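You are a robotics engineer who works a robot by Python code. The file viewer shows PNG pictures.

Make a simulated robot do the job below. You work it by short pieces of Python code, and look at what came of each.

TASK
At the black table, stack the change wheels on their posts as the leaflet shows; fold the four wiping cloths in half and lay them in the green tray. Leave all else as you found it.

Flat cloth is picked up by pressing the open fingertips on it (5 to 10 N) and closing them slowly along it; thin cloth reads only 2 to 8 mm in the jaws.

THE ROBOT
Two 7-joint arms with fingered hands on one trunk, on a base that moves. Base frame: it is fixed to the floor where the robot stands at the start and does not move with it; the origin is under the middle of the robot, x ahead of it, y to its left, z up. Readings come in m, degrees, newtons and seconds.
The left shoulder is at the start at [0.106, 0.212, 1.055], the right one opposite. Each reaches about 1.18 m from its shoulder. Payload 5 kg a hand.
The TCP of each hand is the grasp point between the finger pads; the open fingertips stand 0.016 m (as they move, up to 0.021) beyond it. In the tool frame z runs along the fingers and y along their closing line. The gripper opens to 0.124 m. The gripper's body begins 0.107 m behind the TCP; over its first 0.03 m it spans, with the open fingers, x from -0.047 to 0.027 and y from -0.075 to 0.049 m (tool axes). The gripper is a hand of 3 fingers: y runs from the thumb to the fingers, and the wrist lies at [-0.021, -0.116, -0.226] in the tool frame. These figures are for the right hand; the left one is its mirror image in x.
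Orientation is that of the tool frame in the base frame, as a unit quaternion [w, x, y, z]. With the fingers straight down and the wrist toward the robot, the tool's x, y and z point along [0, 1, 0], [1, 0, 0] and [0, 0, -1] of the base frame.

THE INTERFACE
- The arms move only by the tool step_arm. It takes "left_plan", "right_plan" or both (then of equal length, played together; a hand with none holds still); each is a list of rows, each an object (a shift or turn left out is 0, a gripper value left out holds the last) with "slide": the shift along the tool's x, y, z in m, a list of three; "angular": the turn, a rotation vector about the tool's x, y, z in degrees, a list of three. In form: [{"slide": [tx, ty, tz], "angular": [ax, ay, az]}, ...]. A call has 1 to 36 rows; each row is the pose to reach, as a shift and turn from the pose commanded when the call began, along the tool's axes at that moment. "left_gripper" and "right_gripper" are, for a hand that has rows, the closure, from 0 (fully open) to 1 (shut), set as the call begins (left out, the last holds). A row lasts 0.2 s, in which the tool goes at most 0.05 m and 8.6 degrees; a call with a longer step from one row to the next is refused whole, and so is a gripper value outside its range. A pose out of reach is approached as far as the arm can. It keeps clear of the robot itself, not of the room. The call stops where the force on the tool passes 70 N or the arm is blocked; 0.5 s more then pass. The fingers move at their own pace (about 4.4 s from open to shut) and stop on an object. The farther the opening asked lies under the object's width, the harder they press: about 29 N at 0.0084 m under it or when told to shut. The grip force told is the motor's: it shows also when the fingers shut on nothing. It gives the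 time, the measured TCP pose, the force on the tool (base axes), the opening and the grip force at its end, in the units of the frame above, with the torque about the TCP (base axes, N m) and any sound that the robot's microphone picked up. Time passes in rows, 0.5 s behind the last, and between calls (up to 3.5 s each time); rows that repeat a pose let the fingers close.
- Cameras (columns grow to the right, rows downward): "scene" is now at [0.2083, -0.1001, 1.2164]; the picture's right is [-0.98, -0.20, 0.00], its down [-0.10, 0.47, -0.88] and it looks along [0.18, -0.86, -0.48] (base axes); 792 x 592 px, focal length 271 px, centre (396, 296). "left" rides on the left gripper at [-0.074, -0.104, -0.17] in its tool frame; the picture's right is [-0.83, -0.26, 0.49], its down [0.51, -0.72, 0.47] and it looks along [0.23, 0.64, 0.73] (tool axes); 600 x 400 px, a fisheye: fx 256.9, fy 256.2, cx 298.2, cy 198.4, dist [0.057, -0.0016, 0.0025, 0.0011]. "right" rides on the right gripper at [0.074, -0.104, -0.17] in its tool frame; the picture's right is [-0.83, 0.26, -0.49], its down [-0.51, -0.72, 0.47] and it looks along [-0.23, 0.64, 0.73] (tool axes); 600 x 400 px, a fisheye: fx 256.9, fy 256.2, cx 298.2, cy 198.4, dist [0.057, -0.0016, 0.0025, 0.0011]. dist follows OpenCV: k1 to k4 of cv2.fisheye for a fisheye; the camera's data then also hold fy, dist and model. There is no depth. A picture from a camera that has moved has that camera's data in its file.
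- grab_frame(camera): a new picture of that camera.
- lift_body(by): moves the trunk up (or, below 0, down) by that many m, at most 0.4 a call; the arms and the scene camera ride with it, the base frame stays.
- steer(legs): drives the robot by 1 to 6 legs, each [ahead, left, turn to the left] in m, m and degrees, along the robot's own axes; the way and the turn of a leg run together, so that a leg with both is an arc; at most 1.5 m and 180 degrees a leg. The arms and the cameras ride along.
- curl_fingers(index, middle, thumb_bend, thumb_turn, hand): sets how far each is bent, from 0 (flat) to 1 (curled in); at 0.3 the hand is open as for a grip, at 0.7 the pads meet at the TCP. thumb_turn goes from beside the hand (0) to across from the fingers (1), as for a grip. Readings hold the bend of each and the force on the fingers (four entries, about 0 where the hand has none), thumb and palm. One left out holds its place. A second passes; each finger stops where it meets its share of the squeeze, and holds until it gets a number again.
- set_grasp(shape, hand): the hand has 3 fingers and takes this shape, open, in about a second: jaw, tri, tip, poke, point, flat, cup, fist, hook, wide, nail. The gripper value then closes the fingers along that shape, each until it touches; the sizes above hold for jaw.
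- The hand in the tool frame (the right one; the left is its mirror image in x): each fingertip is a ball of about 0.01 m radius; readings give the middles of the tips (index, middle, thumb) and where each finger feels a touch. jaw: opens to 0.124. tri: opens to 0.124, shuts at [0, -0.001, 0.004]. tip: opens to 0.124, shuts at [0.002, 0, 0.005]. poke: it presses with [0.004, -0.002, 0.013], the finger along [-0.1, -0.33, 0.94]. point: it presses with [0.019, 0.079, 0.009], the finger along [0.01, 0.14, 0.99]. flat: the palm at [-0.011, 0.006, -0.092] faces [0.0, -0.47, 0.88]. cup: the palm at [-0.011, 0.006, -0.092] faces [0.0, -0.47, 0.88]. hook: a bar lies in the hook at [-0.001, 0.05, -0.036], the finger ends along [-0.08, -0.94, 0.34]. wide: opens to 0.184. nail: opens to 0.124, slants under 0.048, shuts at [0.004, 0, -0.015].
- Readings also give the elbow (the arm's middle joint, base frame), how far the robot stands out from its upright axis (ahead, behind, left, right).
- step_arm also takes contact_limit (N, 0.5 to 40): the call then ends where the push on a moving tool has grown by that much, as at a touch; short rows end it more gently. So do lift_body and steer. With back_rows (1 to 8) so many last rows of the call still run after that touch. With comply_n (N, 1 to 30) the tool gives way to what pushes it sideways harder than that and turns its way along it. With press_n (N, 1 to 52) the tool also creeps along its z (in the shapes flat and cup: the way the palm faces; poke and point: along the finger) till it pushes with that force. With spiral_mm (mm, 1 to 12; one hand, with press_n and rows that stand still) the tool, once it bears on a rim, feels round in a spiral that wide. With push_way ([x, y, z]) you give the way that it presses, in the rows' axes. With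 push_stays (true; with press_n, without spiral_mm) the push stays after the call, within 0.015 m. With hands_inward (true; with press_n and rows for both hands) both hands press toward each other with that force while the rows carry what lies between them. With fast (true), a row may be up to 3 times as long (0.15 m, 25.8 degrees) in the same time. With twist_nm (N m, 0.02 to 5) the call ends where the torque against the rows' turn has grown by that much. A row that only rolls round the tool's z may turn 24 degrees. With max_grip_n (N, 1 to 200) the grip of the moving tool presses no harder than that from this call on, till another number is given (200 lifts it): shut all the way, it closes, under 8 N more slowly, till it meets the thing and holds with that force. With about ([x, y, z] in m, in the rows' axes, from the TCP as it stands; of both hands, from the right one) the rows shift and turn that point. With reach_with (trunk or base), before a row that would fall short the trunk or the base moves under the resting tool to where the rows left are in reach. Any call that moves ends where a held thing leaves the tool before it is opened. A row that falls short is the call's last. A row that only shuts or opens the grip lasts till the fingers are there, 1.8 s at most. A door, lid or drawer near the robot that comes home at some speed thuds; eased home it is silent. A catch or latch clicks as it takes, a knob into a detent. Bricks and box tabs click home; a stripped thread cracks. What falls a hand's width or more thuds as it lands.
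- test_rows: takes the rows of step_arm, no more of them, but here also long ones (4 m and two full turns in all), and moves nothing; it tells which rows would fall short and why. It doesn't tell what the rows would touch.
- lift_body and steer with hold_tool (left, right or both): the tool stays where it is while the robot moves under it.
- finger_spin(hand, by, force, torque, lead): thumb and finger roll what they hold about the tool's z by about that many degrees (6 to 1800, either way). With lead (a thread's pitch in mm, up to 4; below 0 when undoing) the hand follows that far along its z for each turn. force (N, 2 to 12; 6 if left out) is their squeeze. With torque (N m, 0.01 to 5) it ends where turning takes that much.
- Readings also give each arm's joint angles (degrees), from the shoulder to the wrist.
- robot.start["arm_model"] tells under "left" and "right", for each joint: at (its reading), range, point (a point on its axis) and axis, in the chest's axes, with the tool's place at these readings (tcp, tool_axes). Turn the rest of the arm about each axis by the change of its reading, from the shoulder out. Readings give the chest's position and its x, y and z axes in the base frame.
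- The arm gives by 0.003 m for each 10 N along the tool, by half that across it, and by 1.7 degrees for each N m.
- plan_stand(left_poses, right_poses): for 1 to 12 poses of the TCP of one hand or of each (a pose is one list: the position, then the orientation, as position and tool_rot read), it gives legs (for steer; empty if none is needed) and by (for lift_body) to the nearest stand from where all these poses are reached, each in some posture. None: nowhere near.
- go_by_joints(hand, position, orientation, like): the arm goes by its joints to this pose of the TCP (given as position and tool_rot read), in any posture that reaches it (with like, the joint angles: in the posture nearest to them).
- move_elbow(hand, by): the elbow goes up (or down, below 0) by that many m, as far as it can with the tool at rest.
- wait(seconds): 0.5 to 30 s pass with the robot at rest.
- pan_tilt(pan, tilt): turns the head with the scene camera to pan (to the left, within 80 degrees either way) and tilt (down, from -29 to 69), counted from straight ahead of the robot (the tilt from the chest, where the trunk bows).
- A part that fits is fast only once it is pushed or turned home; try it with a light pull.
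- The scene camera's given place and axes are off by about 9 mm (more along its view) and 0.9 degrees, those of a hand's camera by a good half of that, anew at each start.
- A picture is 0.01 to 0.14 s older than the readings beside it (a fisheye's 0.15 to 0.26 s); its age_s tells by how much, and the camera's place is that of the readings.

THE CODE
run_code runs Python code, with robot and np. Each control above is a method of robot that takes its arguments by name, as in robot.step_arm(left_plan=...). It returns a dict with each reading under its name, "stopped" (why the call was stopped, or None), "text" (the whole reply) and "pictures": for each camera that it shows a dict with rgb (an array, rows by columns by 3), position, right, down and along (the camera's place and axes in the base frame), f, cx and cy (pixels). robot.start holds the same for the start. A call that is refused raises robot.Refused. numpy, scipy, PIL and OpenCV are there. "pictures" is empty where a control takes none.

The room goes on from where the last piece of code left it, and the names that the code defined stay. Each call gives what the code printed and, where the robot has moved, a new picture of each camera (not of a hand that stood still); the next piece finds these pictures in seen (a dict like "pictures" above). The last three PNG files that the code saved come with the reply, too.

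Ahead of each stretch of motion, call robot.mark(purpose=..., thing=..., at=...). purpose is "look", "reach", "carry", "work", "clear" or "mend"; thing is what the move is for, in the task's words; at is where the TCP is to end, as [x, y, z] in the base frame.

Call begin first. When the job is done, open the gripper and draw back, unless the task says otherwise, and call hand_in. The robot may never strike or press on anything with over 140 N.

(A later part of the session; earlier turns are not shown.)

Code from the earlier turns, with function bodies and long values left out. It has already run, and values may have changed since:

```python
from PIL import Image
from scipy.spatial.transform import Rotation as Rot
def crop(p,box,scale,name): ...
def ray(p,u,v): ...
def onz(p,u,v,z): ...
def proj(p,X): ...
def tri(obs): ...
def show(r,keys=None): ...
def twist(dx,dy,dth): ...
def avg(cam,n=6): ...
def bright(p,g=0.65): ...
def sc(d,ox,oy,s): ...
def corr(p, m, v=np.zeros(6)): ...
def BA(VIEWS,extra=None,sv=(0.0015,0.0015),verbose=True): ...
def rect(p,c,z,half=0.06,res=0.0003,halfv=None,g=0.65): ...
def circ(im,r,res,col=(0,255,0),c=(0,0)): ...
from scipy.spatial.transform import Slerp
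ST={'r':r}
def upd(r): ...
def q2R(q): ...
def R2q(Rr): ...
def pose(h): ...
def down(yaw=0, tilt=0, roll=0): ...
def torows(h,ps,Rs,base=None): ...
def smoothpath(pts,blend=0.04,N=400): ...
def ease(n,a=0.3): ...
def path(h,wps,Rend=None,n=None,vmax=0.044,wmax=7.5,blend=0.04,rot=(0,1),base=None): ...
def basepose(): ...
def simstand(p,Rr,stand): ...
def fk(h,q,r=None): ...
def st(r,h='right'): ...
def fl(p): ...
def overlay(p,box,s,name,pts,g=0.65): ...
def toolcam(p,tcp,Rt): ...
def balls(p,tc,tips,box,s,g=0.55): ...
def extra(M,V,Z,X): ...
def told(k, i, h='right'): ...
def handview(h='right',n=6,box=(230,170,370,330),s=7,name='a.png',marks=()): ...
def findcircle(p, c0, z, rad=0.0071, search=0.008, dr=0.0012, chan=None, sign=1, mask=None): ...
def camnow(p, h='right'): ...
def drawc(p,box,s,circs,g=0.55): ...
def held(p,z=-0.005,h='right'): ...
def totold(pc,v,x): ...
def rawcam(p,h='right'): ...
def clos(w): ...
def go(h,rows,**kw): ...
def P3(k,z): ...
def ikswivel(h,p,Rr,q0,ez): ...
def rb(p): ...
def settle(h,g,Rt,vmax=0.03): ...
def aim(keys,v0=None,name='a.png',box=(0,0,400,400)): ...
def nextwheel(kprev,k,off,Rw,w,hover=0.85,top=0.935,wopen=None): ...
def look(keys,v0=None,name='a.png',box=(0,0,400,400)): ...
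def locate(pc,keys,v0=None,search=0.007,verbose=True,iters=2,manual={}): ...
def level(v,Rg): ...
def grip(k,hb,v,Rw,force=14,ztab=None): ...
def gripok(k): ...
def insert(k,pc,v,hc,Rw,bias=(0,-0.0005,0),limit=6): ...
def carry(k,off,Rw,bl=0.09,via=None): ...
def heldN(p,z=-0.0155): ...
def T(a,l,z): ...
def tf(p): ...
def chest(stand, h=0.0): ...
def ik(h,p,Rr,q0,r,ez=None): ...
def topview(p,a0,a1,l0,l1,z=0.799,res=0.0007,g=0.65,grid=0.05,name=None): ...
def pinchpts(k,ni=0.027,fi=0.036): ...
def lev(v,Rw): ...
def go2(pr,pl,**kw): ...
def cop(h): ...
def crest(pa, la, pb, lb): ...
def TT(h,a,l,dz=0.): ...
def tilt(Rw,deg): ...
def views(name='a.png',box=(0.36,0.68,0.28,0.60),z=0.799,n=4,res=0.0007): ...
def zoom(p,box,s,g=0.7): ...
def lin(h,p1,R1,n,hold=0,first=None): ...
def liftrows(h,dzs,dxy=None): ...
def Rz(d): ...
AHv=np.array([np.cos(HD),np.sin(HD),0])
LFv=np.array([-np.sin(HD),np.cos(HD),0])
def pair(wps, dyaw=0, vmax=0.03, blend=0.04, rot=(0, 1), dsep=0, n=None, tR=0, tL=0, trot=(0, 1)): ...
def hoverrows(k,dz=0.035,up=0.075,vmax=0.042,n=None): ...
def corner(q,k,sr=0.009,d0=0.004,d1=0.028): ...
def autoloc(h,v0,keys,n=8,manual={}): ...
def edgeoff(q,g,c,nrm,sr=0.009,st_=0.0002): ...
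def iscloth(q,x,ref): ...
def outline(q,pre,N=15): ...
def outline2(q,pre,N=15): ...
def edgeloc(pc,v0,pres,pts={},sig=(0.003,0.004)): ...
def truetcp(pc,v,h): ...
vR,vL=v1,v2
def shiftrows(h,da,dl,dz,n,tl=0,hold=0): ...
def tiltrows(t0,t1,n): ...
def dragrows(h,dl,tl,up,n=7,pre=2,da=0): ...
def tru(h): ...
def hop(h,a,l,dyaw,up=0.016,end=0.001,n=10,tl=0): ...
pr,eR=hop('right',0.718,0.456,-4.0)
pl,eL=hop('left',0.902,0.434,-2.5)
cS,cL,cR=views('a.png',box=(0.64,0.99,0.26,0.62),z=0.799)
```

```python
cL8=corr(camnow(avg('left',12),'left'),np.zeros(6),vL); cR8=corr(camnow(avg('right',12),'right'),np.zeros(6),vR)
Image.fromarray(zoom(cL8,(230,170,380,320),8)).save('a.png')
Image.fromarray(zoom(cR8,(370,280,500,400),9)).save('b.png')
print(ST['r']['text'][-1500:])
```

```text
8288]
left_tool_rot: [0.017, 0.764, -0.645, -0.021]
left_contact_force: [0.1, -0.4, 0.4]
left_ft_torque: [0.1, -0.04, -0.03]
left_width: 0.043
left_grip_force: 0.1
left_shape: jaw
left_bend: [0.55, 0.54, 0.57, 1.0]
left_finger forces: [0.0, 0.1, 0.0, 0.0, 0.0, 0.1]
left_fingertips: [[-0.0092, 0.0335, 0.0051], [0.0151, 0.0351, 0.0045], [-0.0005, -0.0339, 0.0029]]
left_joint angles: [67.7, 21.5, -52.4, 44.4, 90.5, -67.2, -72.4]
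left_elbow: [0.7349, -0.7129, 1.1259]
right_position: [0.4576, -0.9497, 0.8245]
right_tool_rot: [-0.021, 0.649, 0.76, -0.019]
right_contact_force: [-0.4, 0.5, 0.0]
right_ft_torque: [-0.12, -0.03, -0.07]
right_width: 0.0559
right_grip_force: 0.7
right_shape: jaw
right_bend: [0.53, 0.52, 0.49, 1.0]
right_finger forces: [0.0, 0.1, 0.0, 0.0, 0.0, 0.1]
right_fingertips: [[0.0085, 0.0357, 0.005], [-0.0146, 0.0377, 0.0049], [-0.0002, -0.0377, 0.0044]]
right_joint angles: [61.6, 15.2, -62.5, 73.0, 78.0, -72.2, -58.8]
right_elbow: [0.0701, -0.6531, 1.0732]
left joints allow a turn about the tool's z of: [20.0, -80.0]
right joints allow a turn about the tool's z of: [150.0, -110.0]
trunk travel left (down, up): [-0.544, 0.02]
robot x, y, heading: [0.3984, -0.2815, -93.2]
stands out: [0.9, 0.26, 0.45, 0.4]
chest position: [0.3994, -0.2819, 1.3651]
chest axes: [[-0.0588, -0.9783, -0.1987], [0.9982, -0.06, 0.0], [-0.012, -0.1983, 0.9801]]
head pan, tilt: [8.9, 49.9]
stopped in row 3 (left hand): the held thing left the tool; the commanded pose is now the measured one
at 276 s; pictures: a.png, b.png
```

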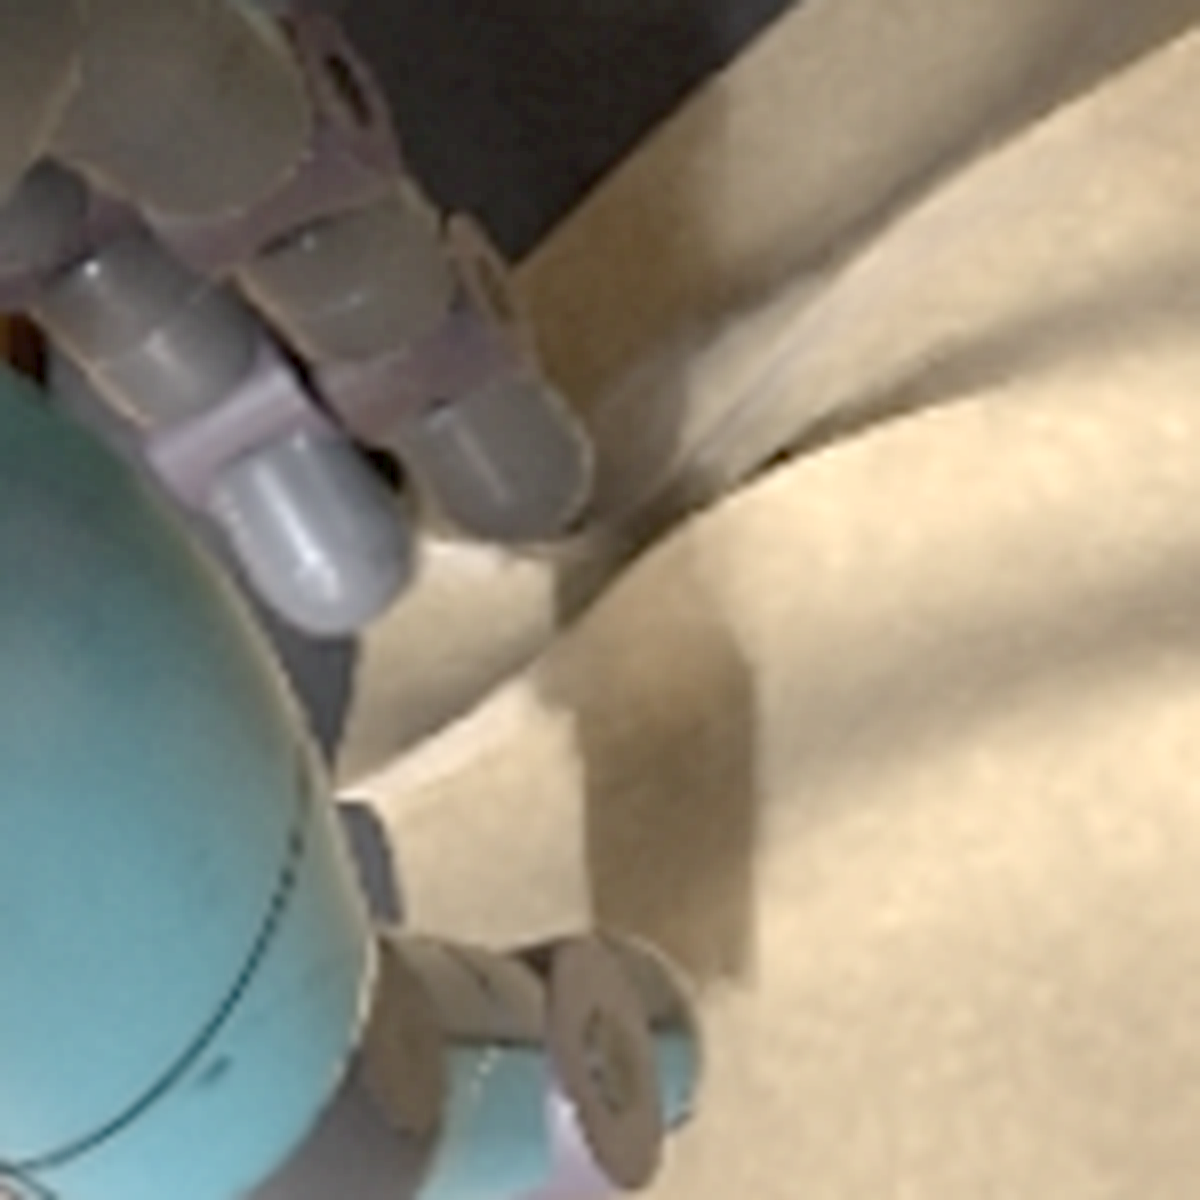

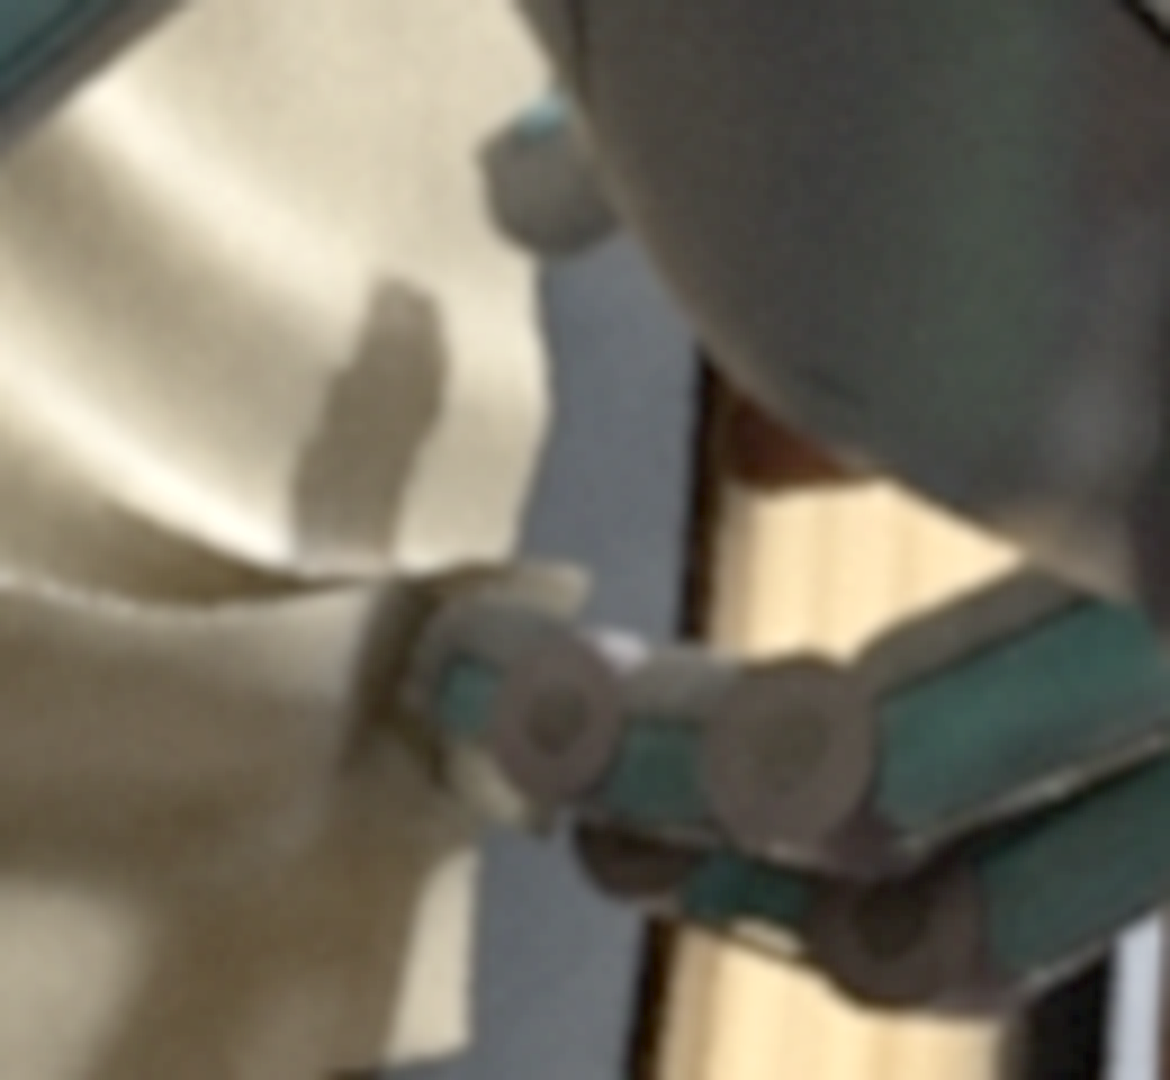

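```python
robot.mark(purpose='mend',thing='free the tan wiping cloth from between the left fingers',at=[float(v) for v in pose('left')[0]-0.046*LFv])
r=go('left',shiftrows('left',0.0,-0.046,-0.003,6,tl=3.5)); st(r,'left')
r=upd(robot.curl_fingers(middle=0.32,hand='left')); st(r,'left')
print(tru('right'),tru('left'))
cS,cL,cR=views('a.png',box=(0.64,0.99,0.26,0.62),z=0.799)
Image.fromarray(zoom(cL,(200,60,600,400),3)).save('b.png')
Image.fromarray(zoom(cR,(300,220,520,400),6)).save('c.png')
```

```text
t 277.4 stopped None | pos [0.4502, -1.1405, 0.8269] F [0.3, -0.3, 0.3] T [0.1, -0.01, -0.03] w 0.0495 g 0.0
   tips [[-0.0086, 0.0351, 0.0045], [0.0154, 0.0347, 0.0052], [-0.0002, -0.0352, 0.0035]] ff [0.1, 0.0, 0.0, 0.0, 0.0, 0.0] q [69.8, 16.7, -54.7, 41.1, 86.4, -66.3, -69.0] elbow [0.694, -0.7282, 1.1351]
t 278.3 stopped None | pos [0.4503, -1.1403, 0.8268] F [0.1, -0.2, 0.5] T [0.07, -0.05, 0.0] w 0.0563 g 0.1
   tips [[-0.0086, 0.0351, 0.0045], [0.0157, 0.0673, 0.0056], [-0.0001, -0.0364, 0.0031]] ff [0.0, 0.1, 0.1, 0.0, 0.1, 0.0] q [69.8, 16.7, -54.6, 41.1, 86.4, -66.3, -69.0] elbow [0.6949, -0.7281, 1.1339]
   extra {'left_mean force': [0.12, -0.22, 0.39], 'right_mean force': [-0.44, 0.42, 0.32]}
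[0.71416543 0.46858765 0.83100323] [0.90222039 0.41509944 0.83014673]
at 278 s; pictures: scene, left, a.png, b.png, c.png
```

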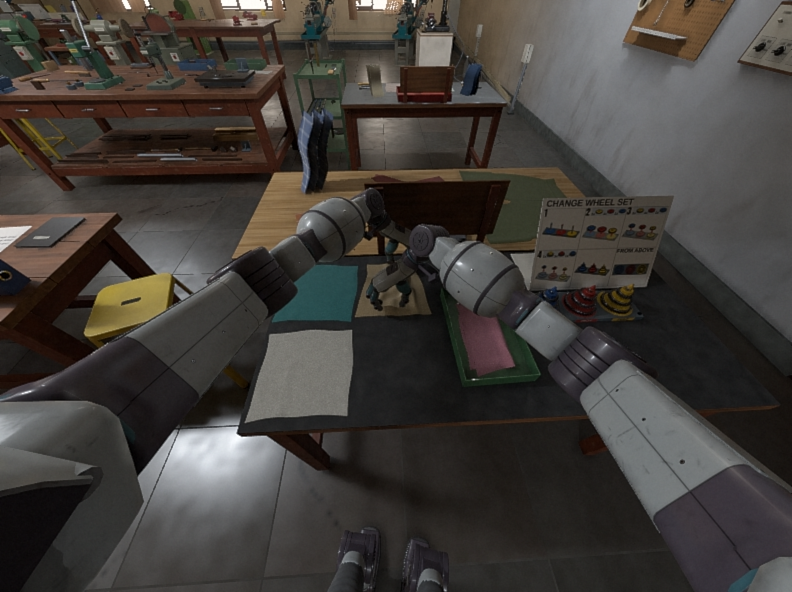

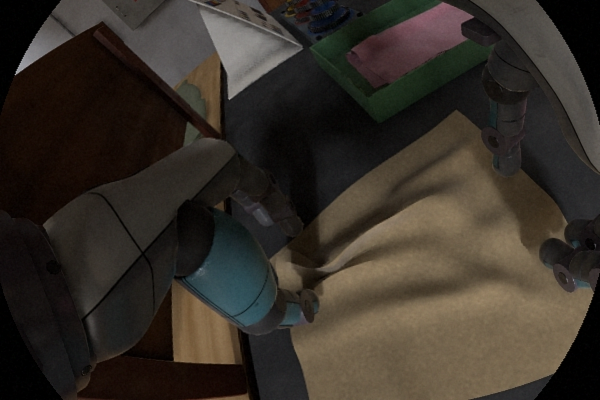

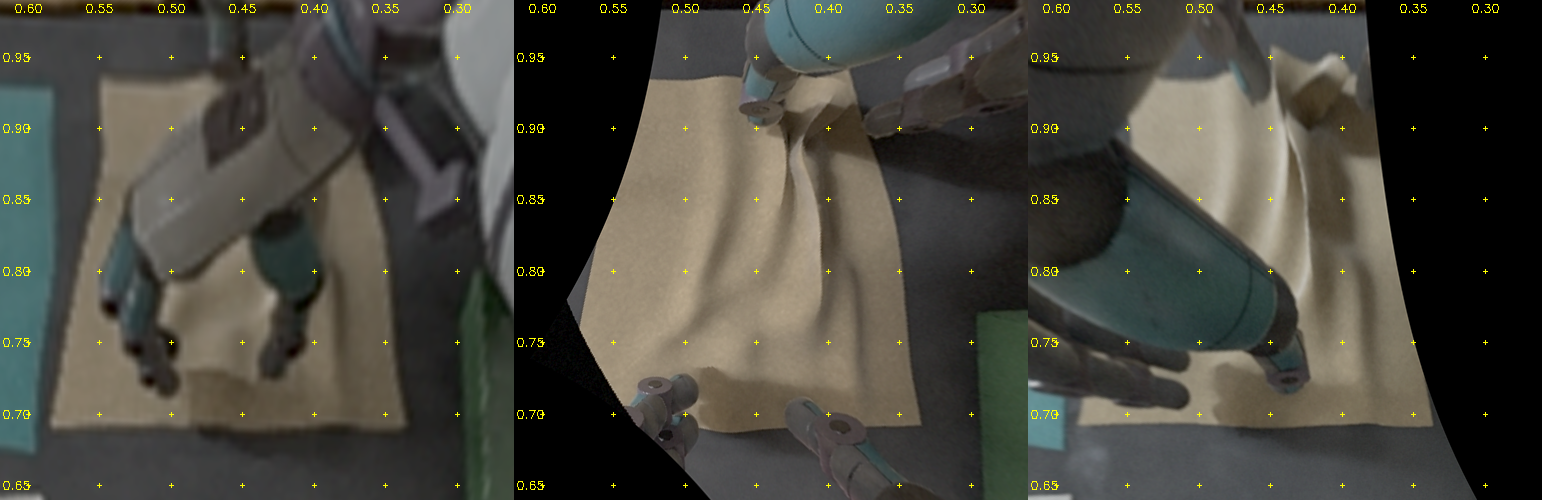

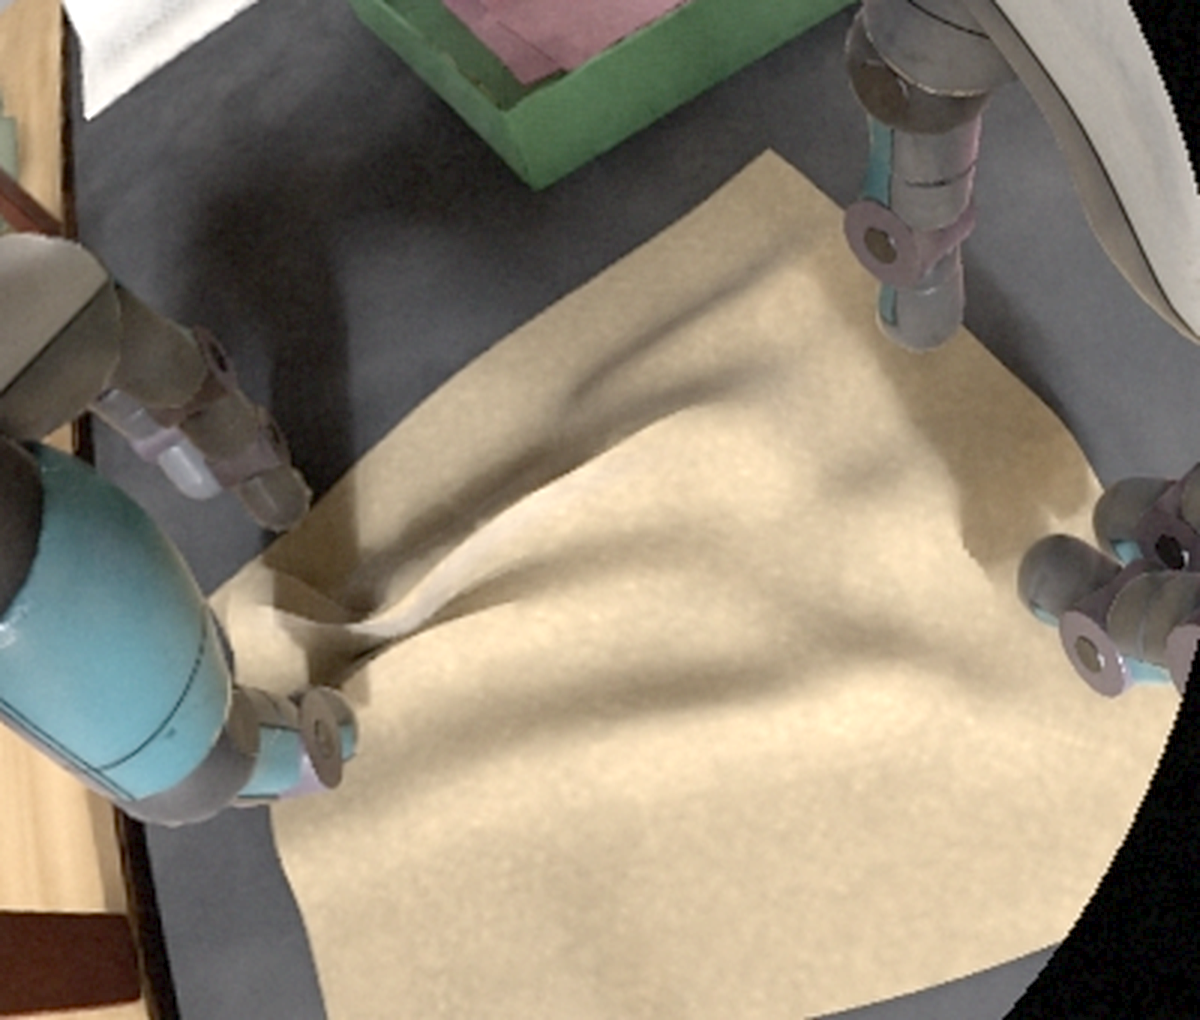

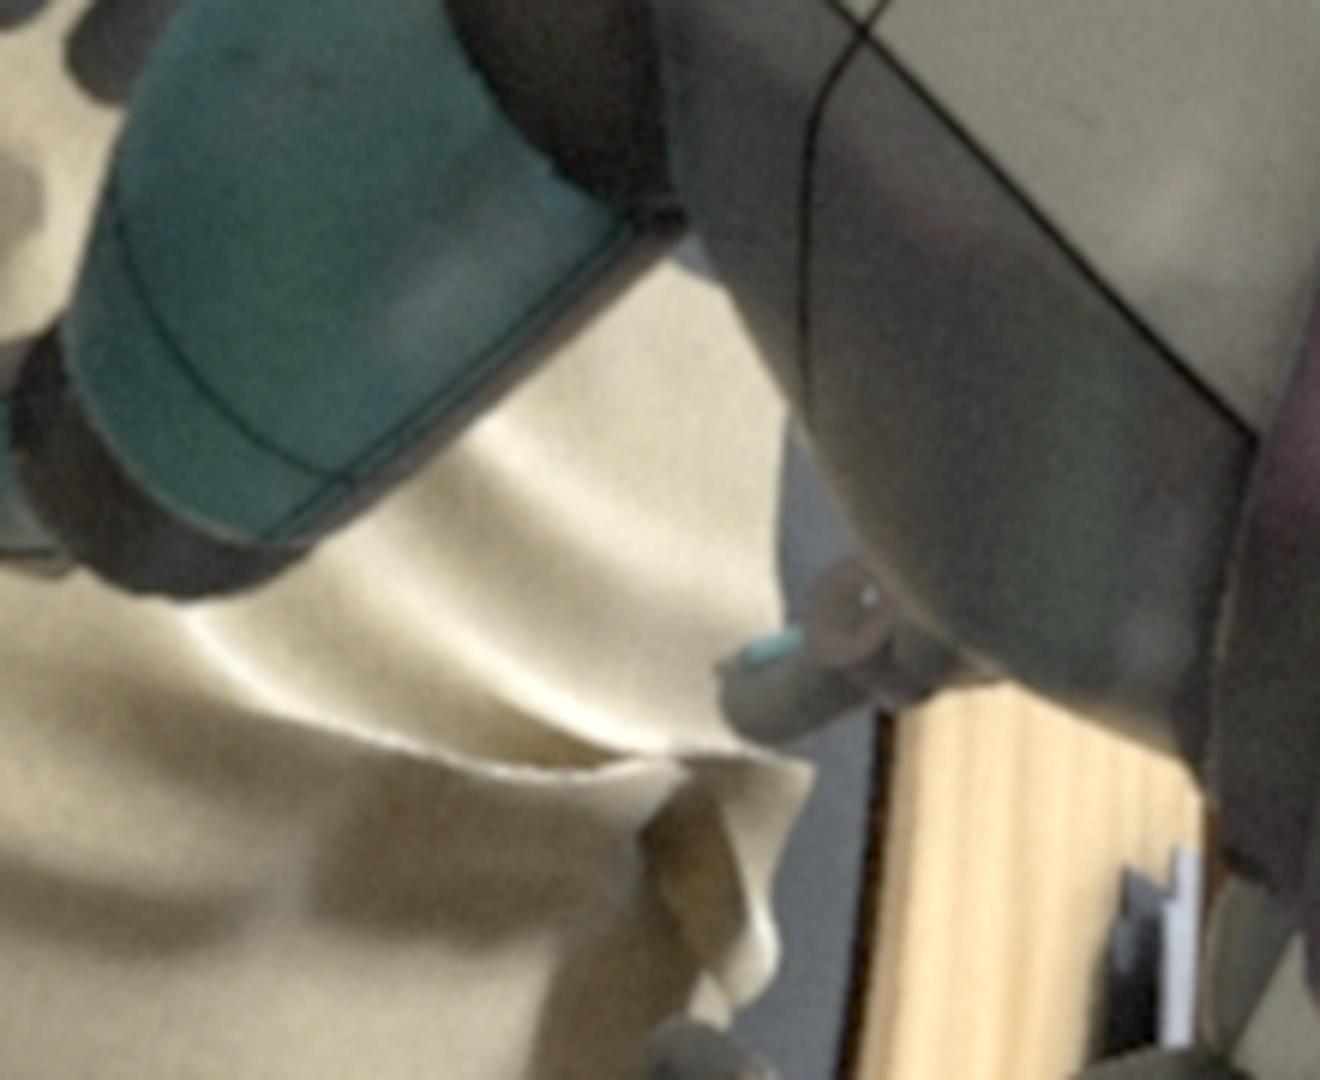

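```python
t=tru('left')
robot.mark(purpose='mend',thing='smooth the far end of the tan wiping cloth',at=[float(v) for v in pose('left')[0]-0.03*AHv-0.052*LFv-[0,0,0.009]])
p0,R0=pose('left'); d=(0.872-t[0])*AHv+(0.417-t[1])*LFv
ps=[p0+d*0.15+[0,0,0.003],p0+d*0.5+[0,0,0.005],p0+d*0.85+[0,0,0.003],p0+d+[0,0,-0.002],p0+d+[0,0,0.8225-t[2]]]
Rs=[tilt(R0,k) for k in (1.5,4,6.5,8,8)]
r=go('left',torows('left',ps,Rs),left_gripper=clos(0.05)); st(r,'left')
p0,R0=pose('left'); s=np.r_[0,0,ease(7)]
r=go('left',torows('left',[p0-0.056*LFv*k for k in s],[R0]*len(s)),press_n=3.5); st(r,'left')
print(tru('right'),tru('left'))
cS,cL,cR=views('a.png',box=(0.64,0.99,0.26,0.62),z=0.799)
Image.fromarray(zoom(cL,(200,60,600,400),3)).save('b.png')
Image.fromarray(zoom(cR,(160,140,480,400),4)).save('c.png')
```

```text
t 279.8 stopped None | pos [0.4477, -1.1099, 0.8185] F [-0.1, -0.2, 0.4] T [0.05, -0.09, 0.0] w 0.0529 g 0.9
   tips [[-0.0087, 0.0337, 0.0048], [0.0147, 0.0386, 0.0043], [0.0003, -0.0353, 0.0027]] ff [0.0, 0.0, 0.0, 0.0, 0.0, 0.1] q [68.9, 19.0, -59.5, 50.2, 79.4, -67.4, -58.2] elbow [0.712, -0.72, 1.1277]
t 282.1 stopped None | pos [0.3946, -1.1175, 0.817] F [4.0, 1.1, 6.4] T [0.07, 0.1, -0.03] w 0.0507 g 0.1
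   tips [[-0.0084, 0.035, 0.0051], [0.0162, 0.0361, 0.0047], [-0.0002, -0.0358, 0.0028]] ff [2.3, 0.0, 0.0, 0.0, 0.0, 0.1] q [70.3, 13.2, -59.5, 44.6, 77.9, -66.3, -58.0] elbow [0.6639, -0.732, 1.1321]
   extra {'left_touch': [[-0.0124, 0.0372, 0.0159], None, None]}
[0.71315999 0.46925384 0.83120661] [0.87101525 0.36352028 0.8203035 ]
at 282 s; pictures: scene, left, a.png, b.png, c.png
```

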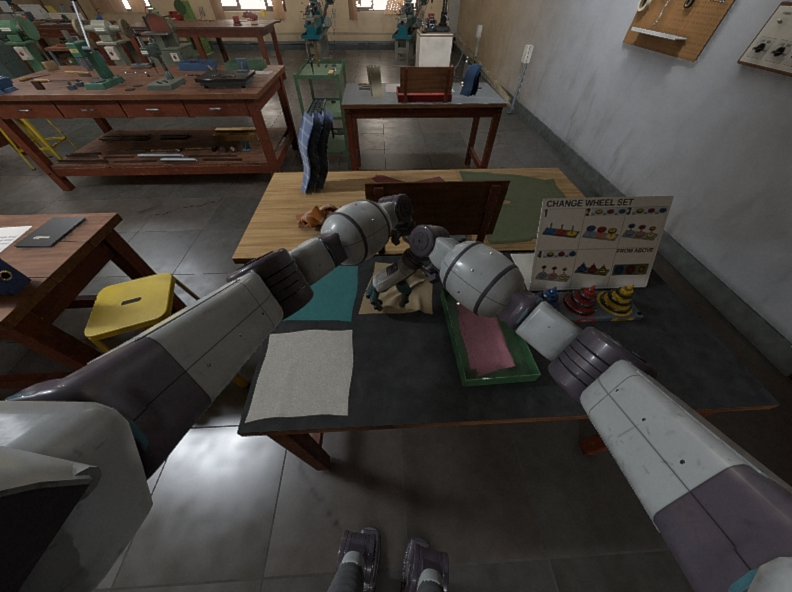

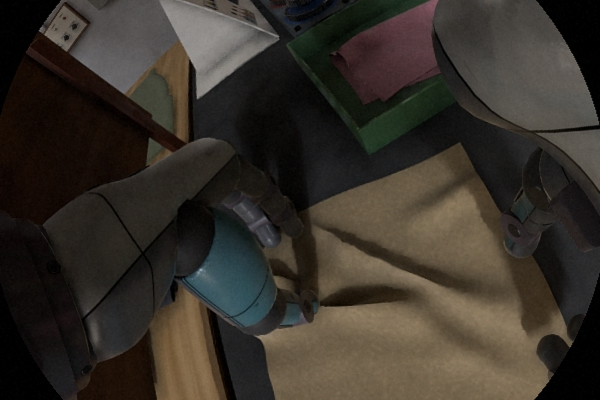

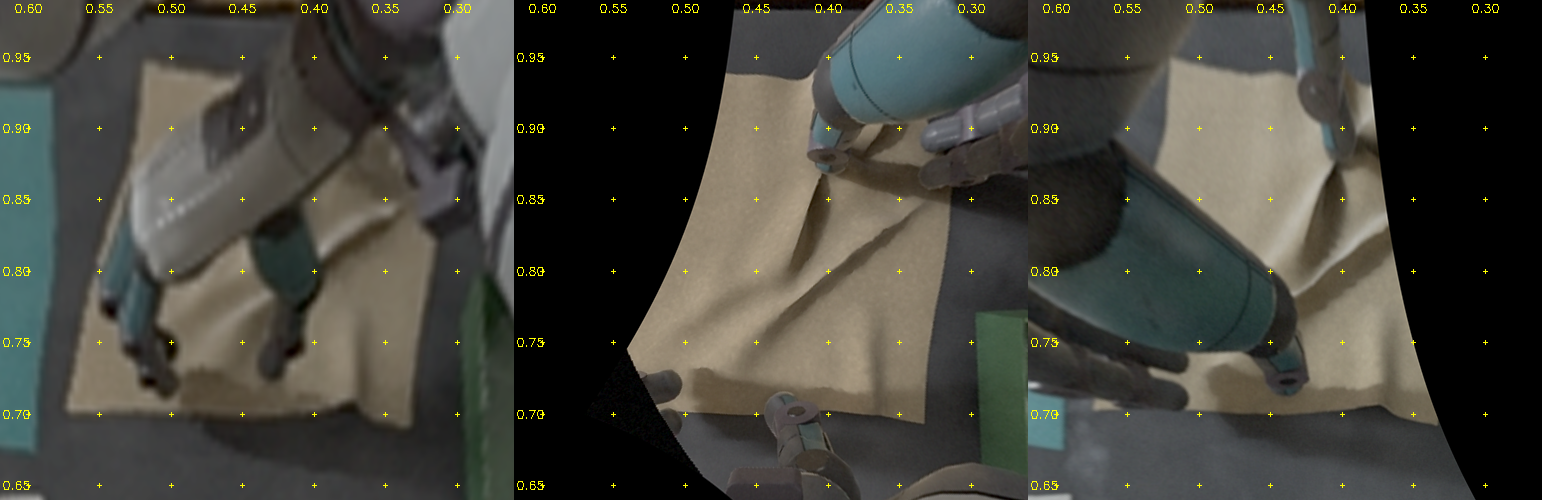

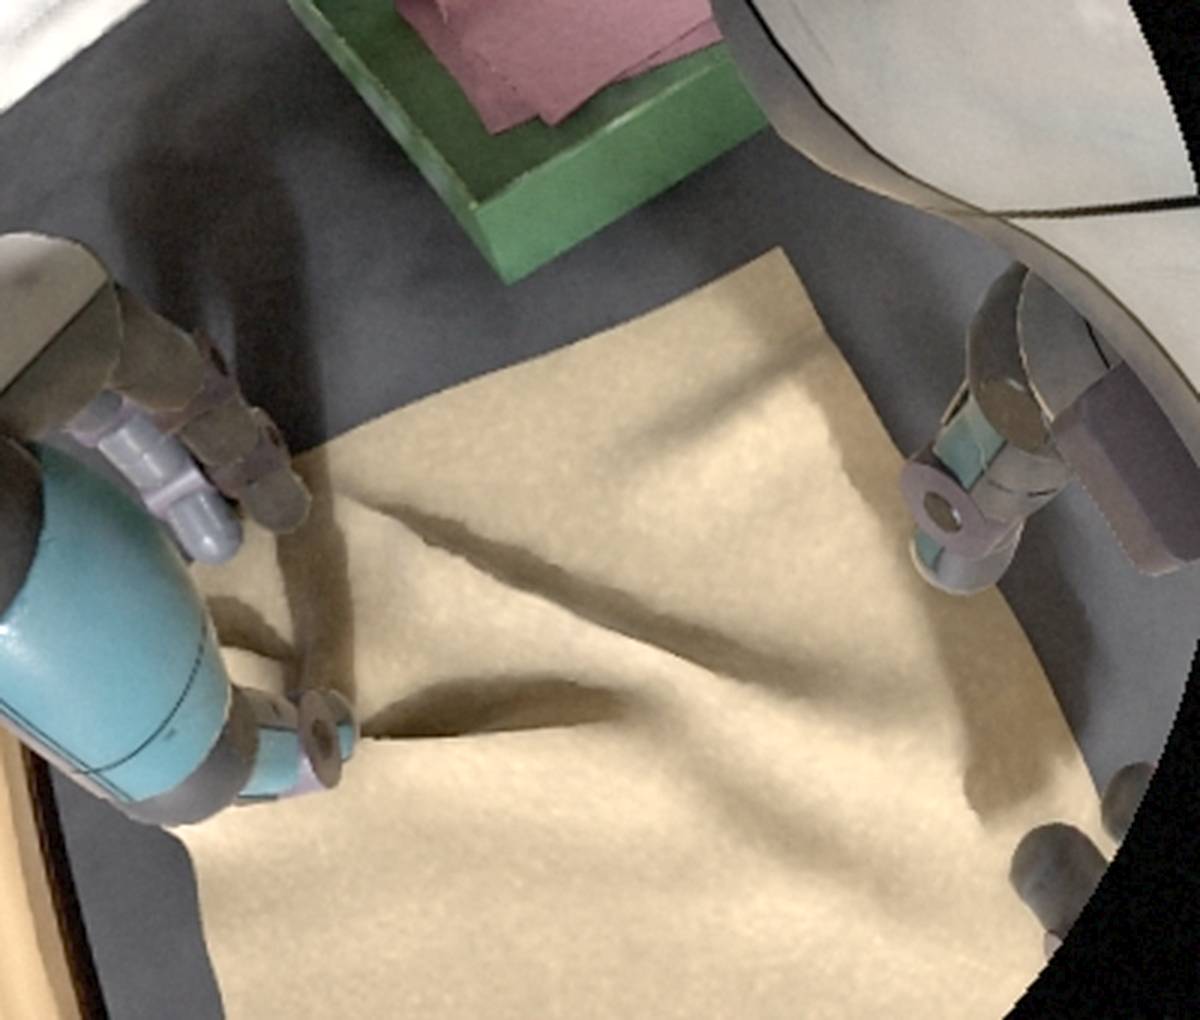

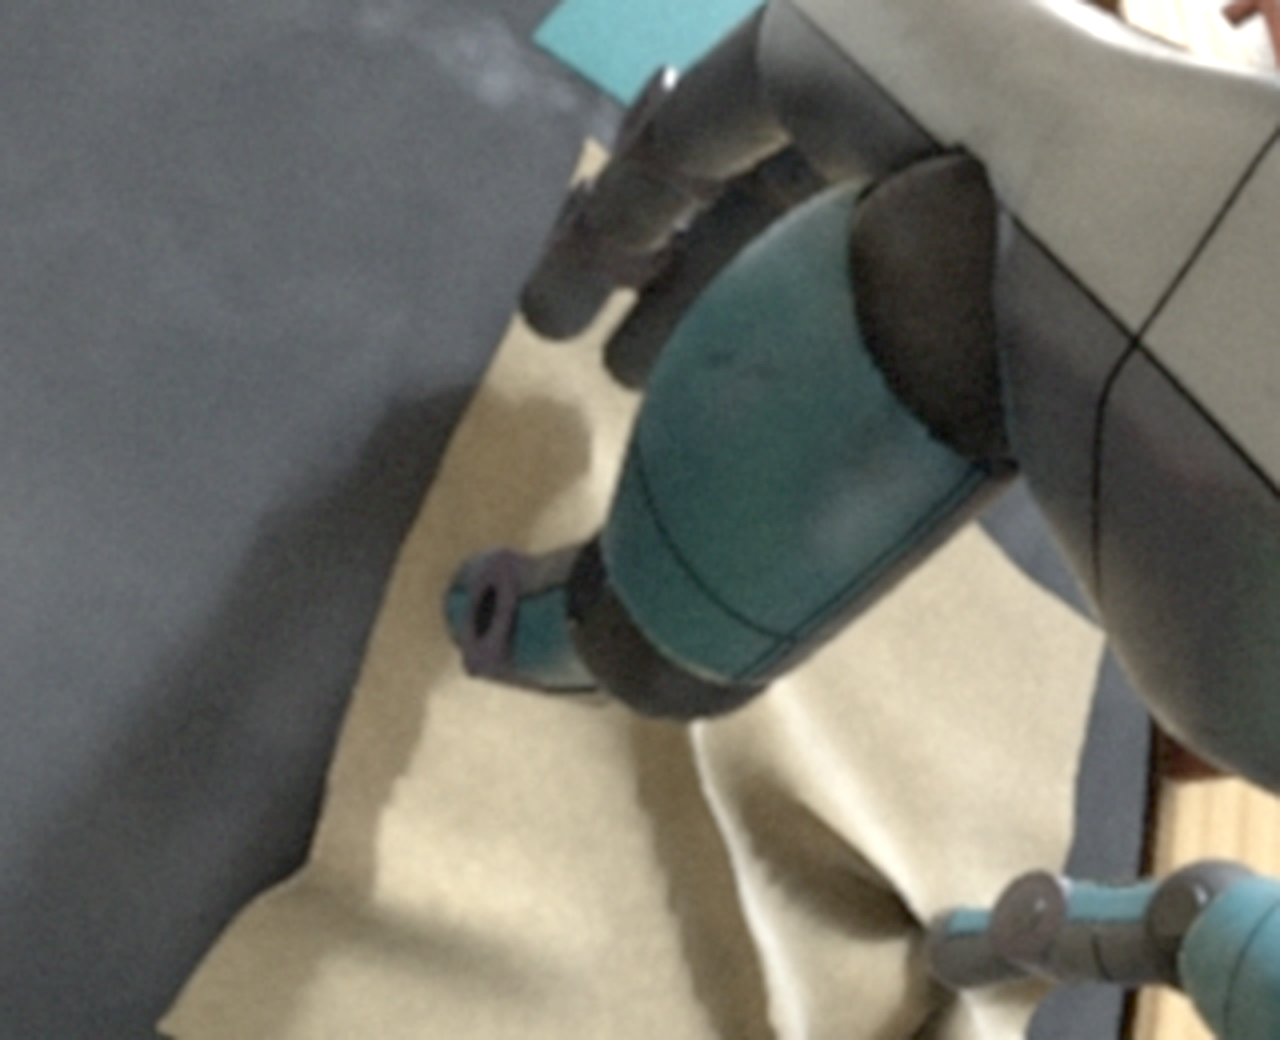

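```python
def moveto(h,a,l,z,dyaw=0,tl=0,via=None,n=7):
    p0,R0=pose(h); t=tru(h); e=p0+(a-t[0])*AHv+(l-t[1])*LFv+[0,0,z-t[2]]
    w=[e] if via is None else [p0+[0,0,via],e]
    return path(h,w,tilt(Rz(dyaw)*R0,tl),n=n,blend=0.015,rot=(0.2,1)),e
pl,eL=moveto('left',0.905,0.398,0.848,dyaw=-6,tl=-8,via=0.026); pr,eR=moveto('right',0.731,0.448,0.834,dyaw=-6)
robot.mark(purpose='reach',thing='middle of the tan wiping cloth',at=[float(v) for v in eL])
r=go2(pr,pl)
print(tru('right'),tru('left'))
cS,cL,cR=views('a.png',box=(0.64,0.99,0.26,0.62),z=0.799,n=8)
Image.fromarray(zoom(cL,(200,100,500,380),4)).save('b.png')
Image.fromarray(zoom(cR,(260,200,500,400),6)).save('c.png')
```

```text
t 284.0 stopped None | pos [0.4393, -0.9706, 0.828] F [-0.2, 0.4, 0.1] T [-0.1, 0.0, -0.06] w 0.0504 g 0.1
   tips [[0.0089, 0.0352, 0.004], [-0.0157, 0.0336, 0.0051], [-0.0003, -0.0361, 0.0027]] ff [0.0, 0.0, 0.1, 0.0, 0.0, 0.0] q [61.8, 16.2, -61.1, 71.9, 77.0, -70.7, -55.3] elbow [0.0621, -0.653, 1.0761]
t 284.0 stopped None | pos [0.4319, -1.1461, 0.842] F [-0.1, -0.1, 0.3] T [0.05, -0.06, 0.0] w 0.0499 g 0.0
   tips [[-0.0092, 0.0342, 0.0055], [0.0147, 0.0345, 0.0047], [-0.0002, -0.0358, 0.0028]] ff [0.1, 0.0, 0.1, 0.0, 0.1, 0.0] q [72.3, 12.7, -52.7, 34.9, 85.8, -70.8, -76.1] elbow [0.6614, -0.7408, 1.15]
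[0.73212412 0.44735671 0.83446133] [0.90521159 0.39593065 0.84528147]
at 284 s; pictures: scene, right, left, a.png, b.png, c.png
```

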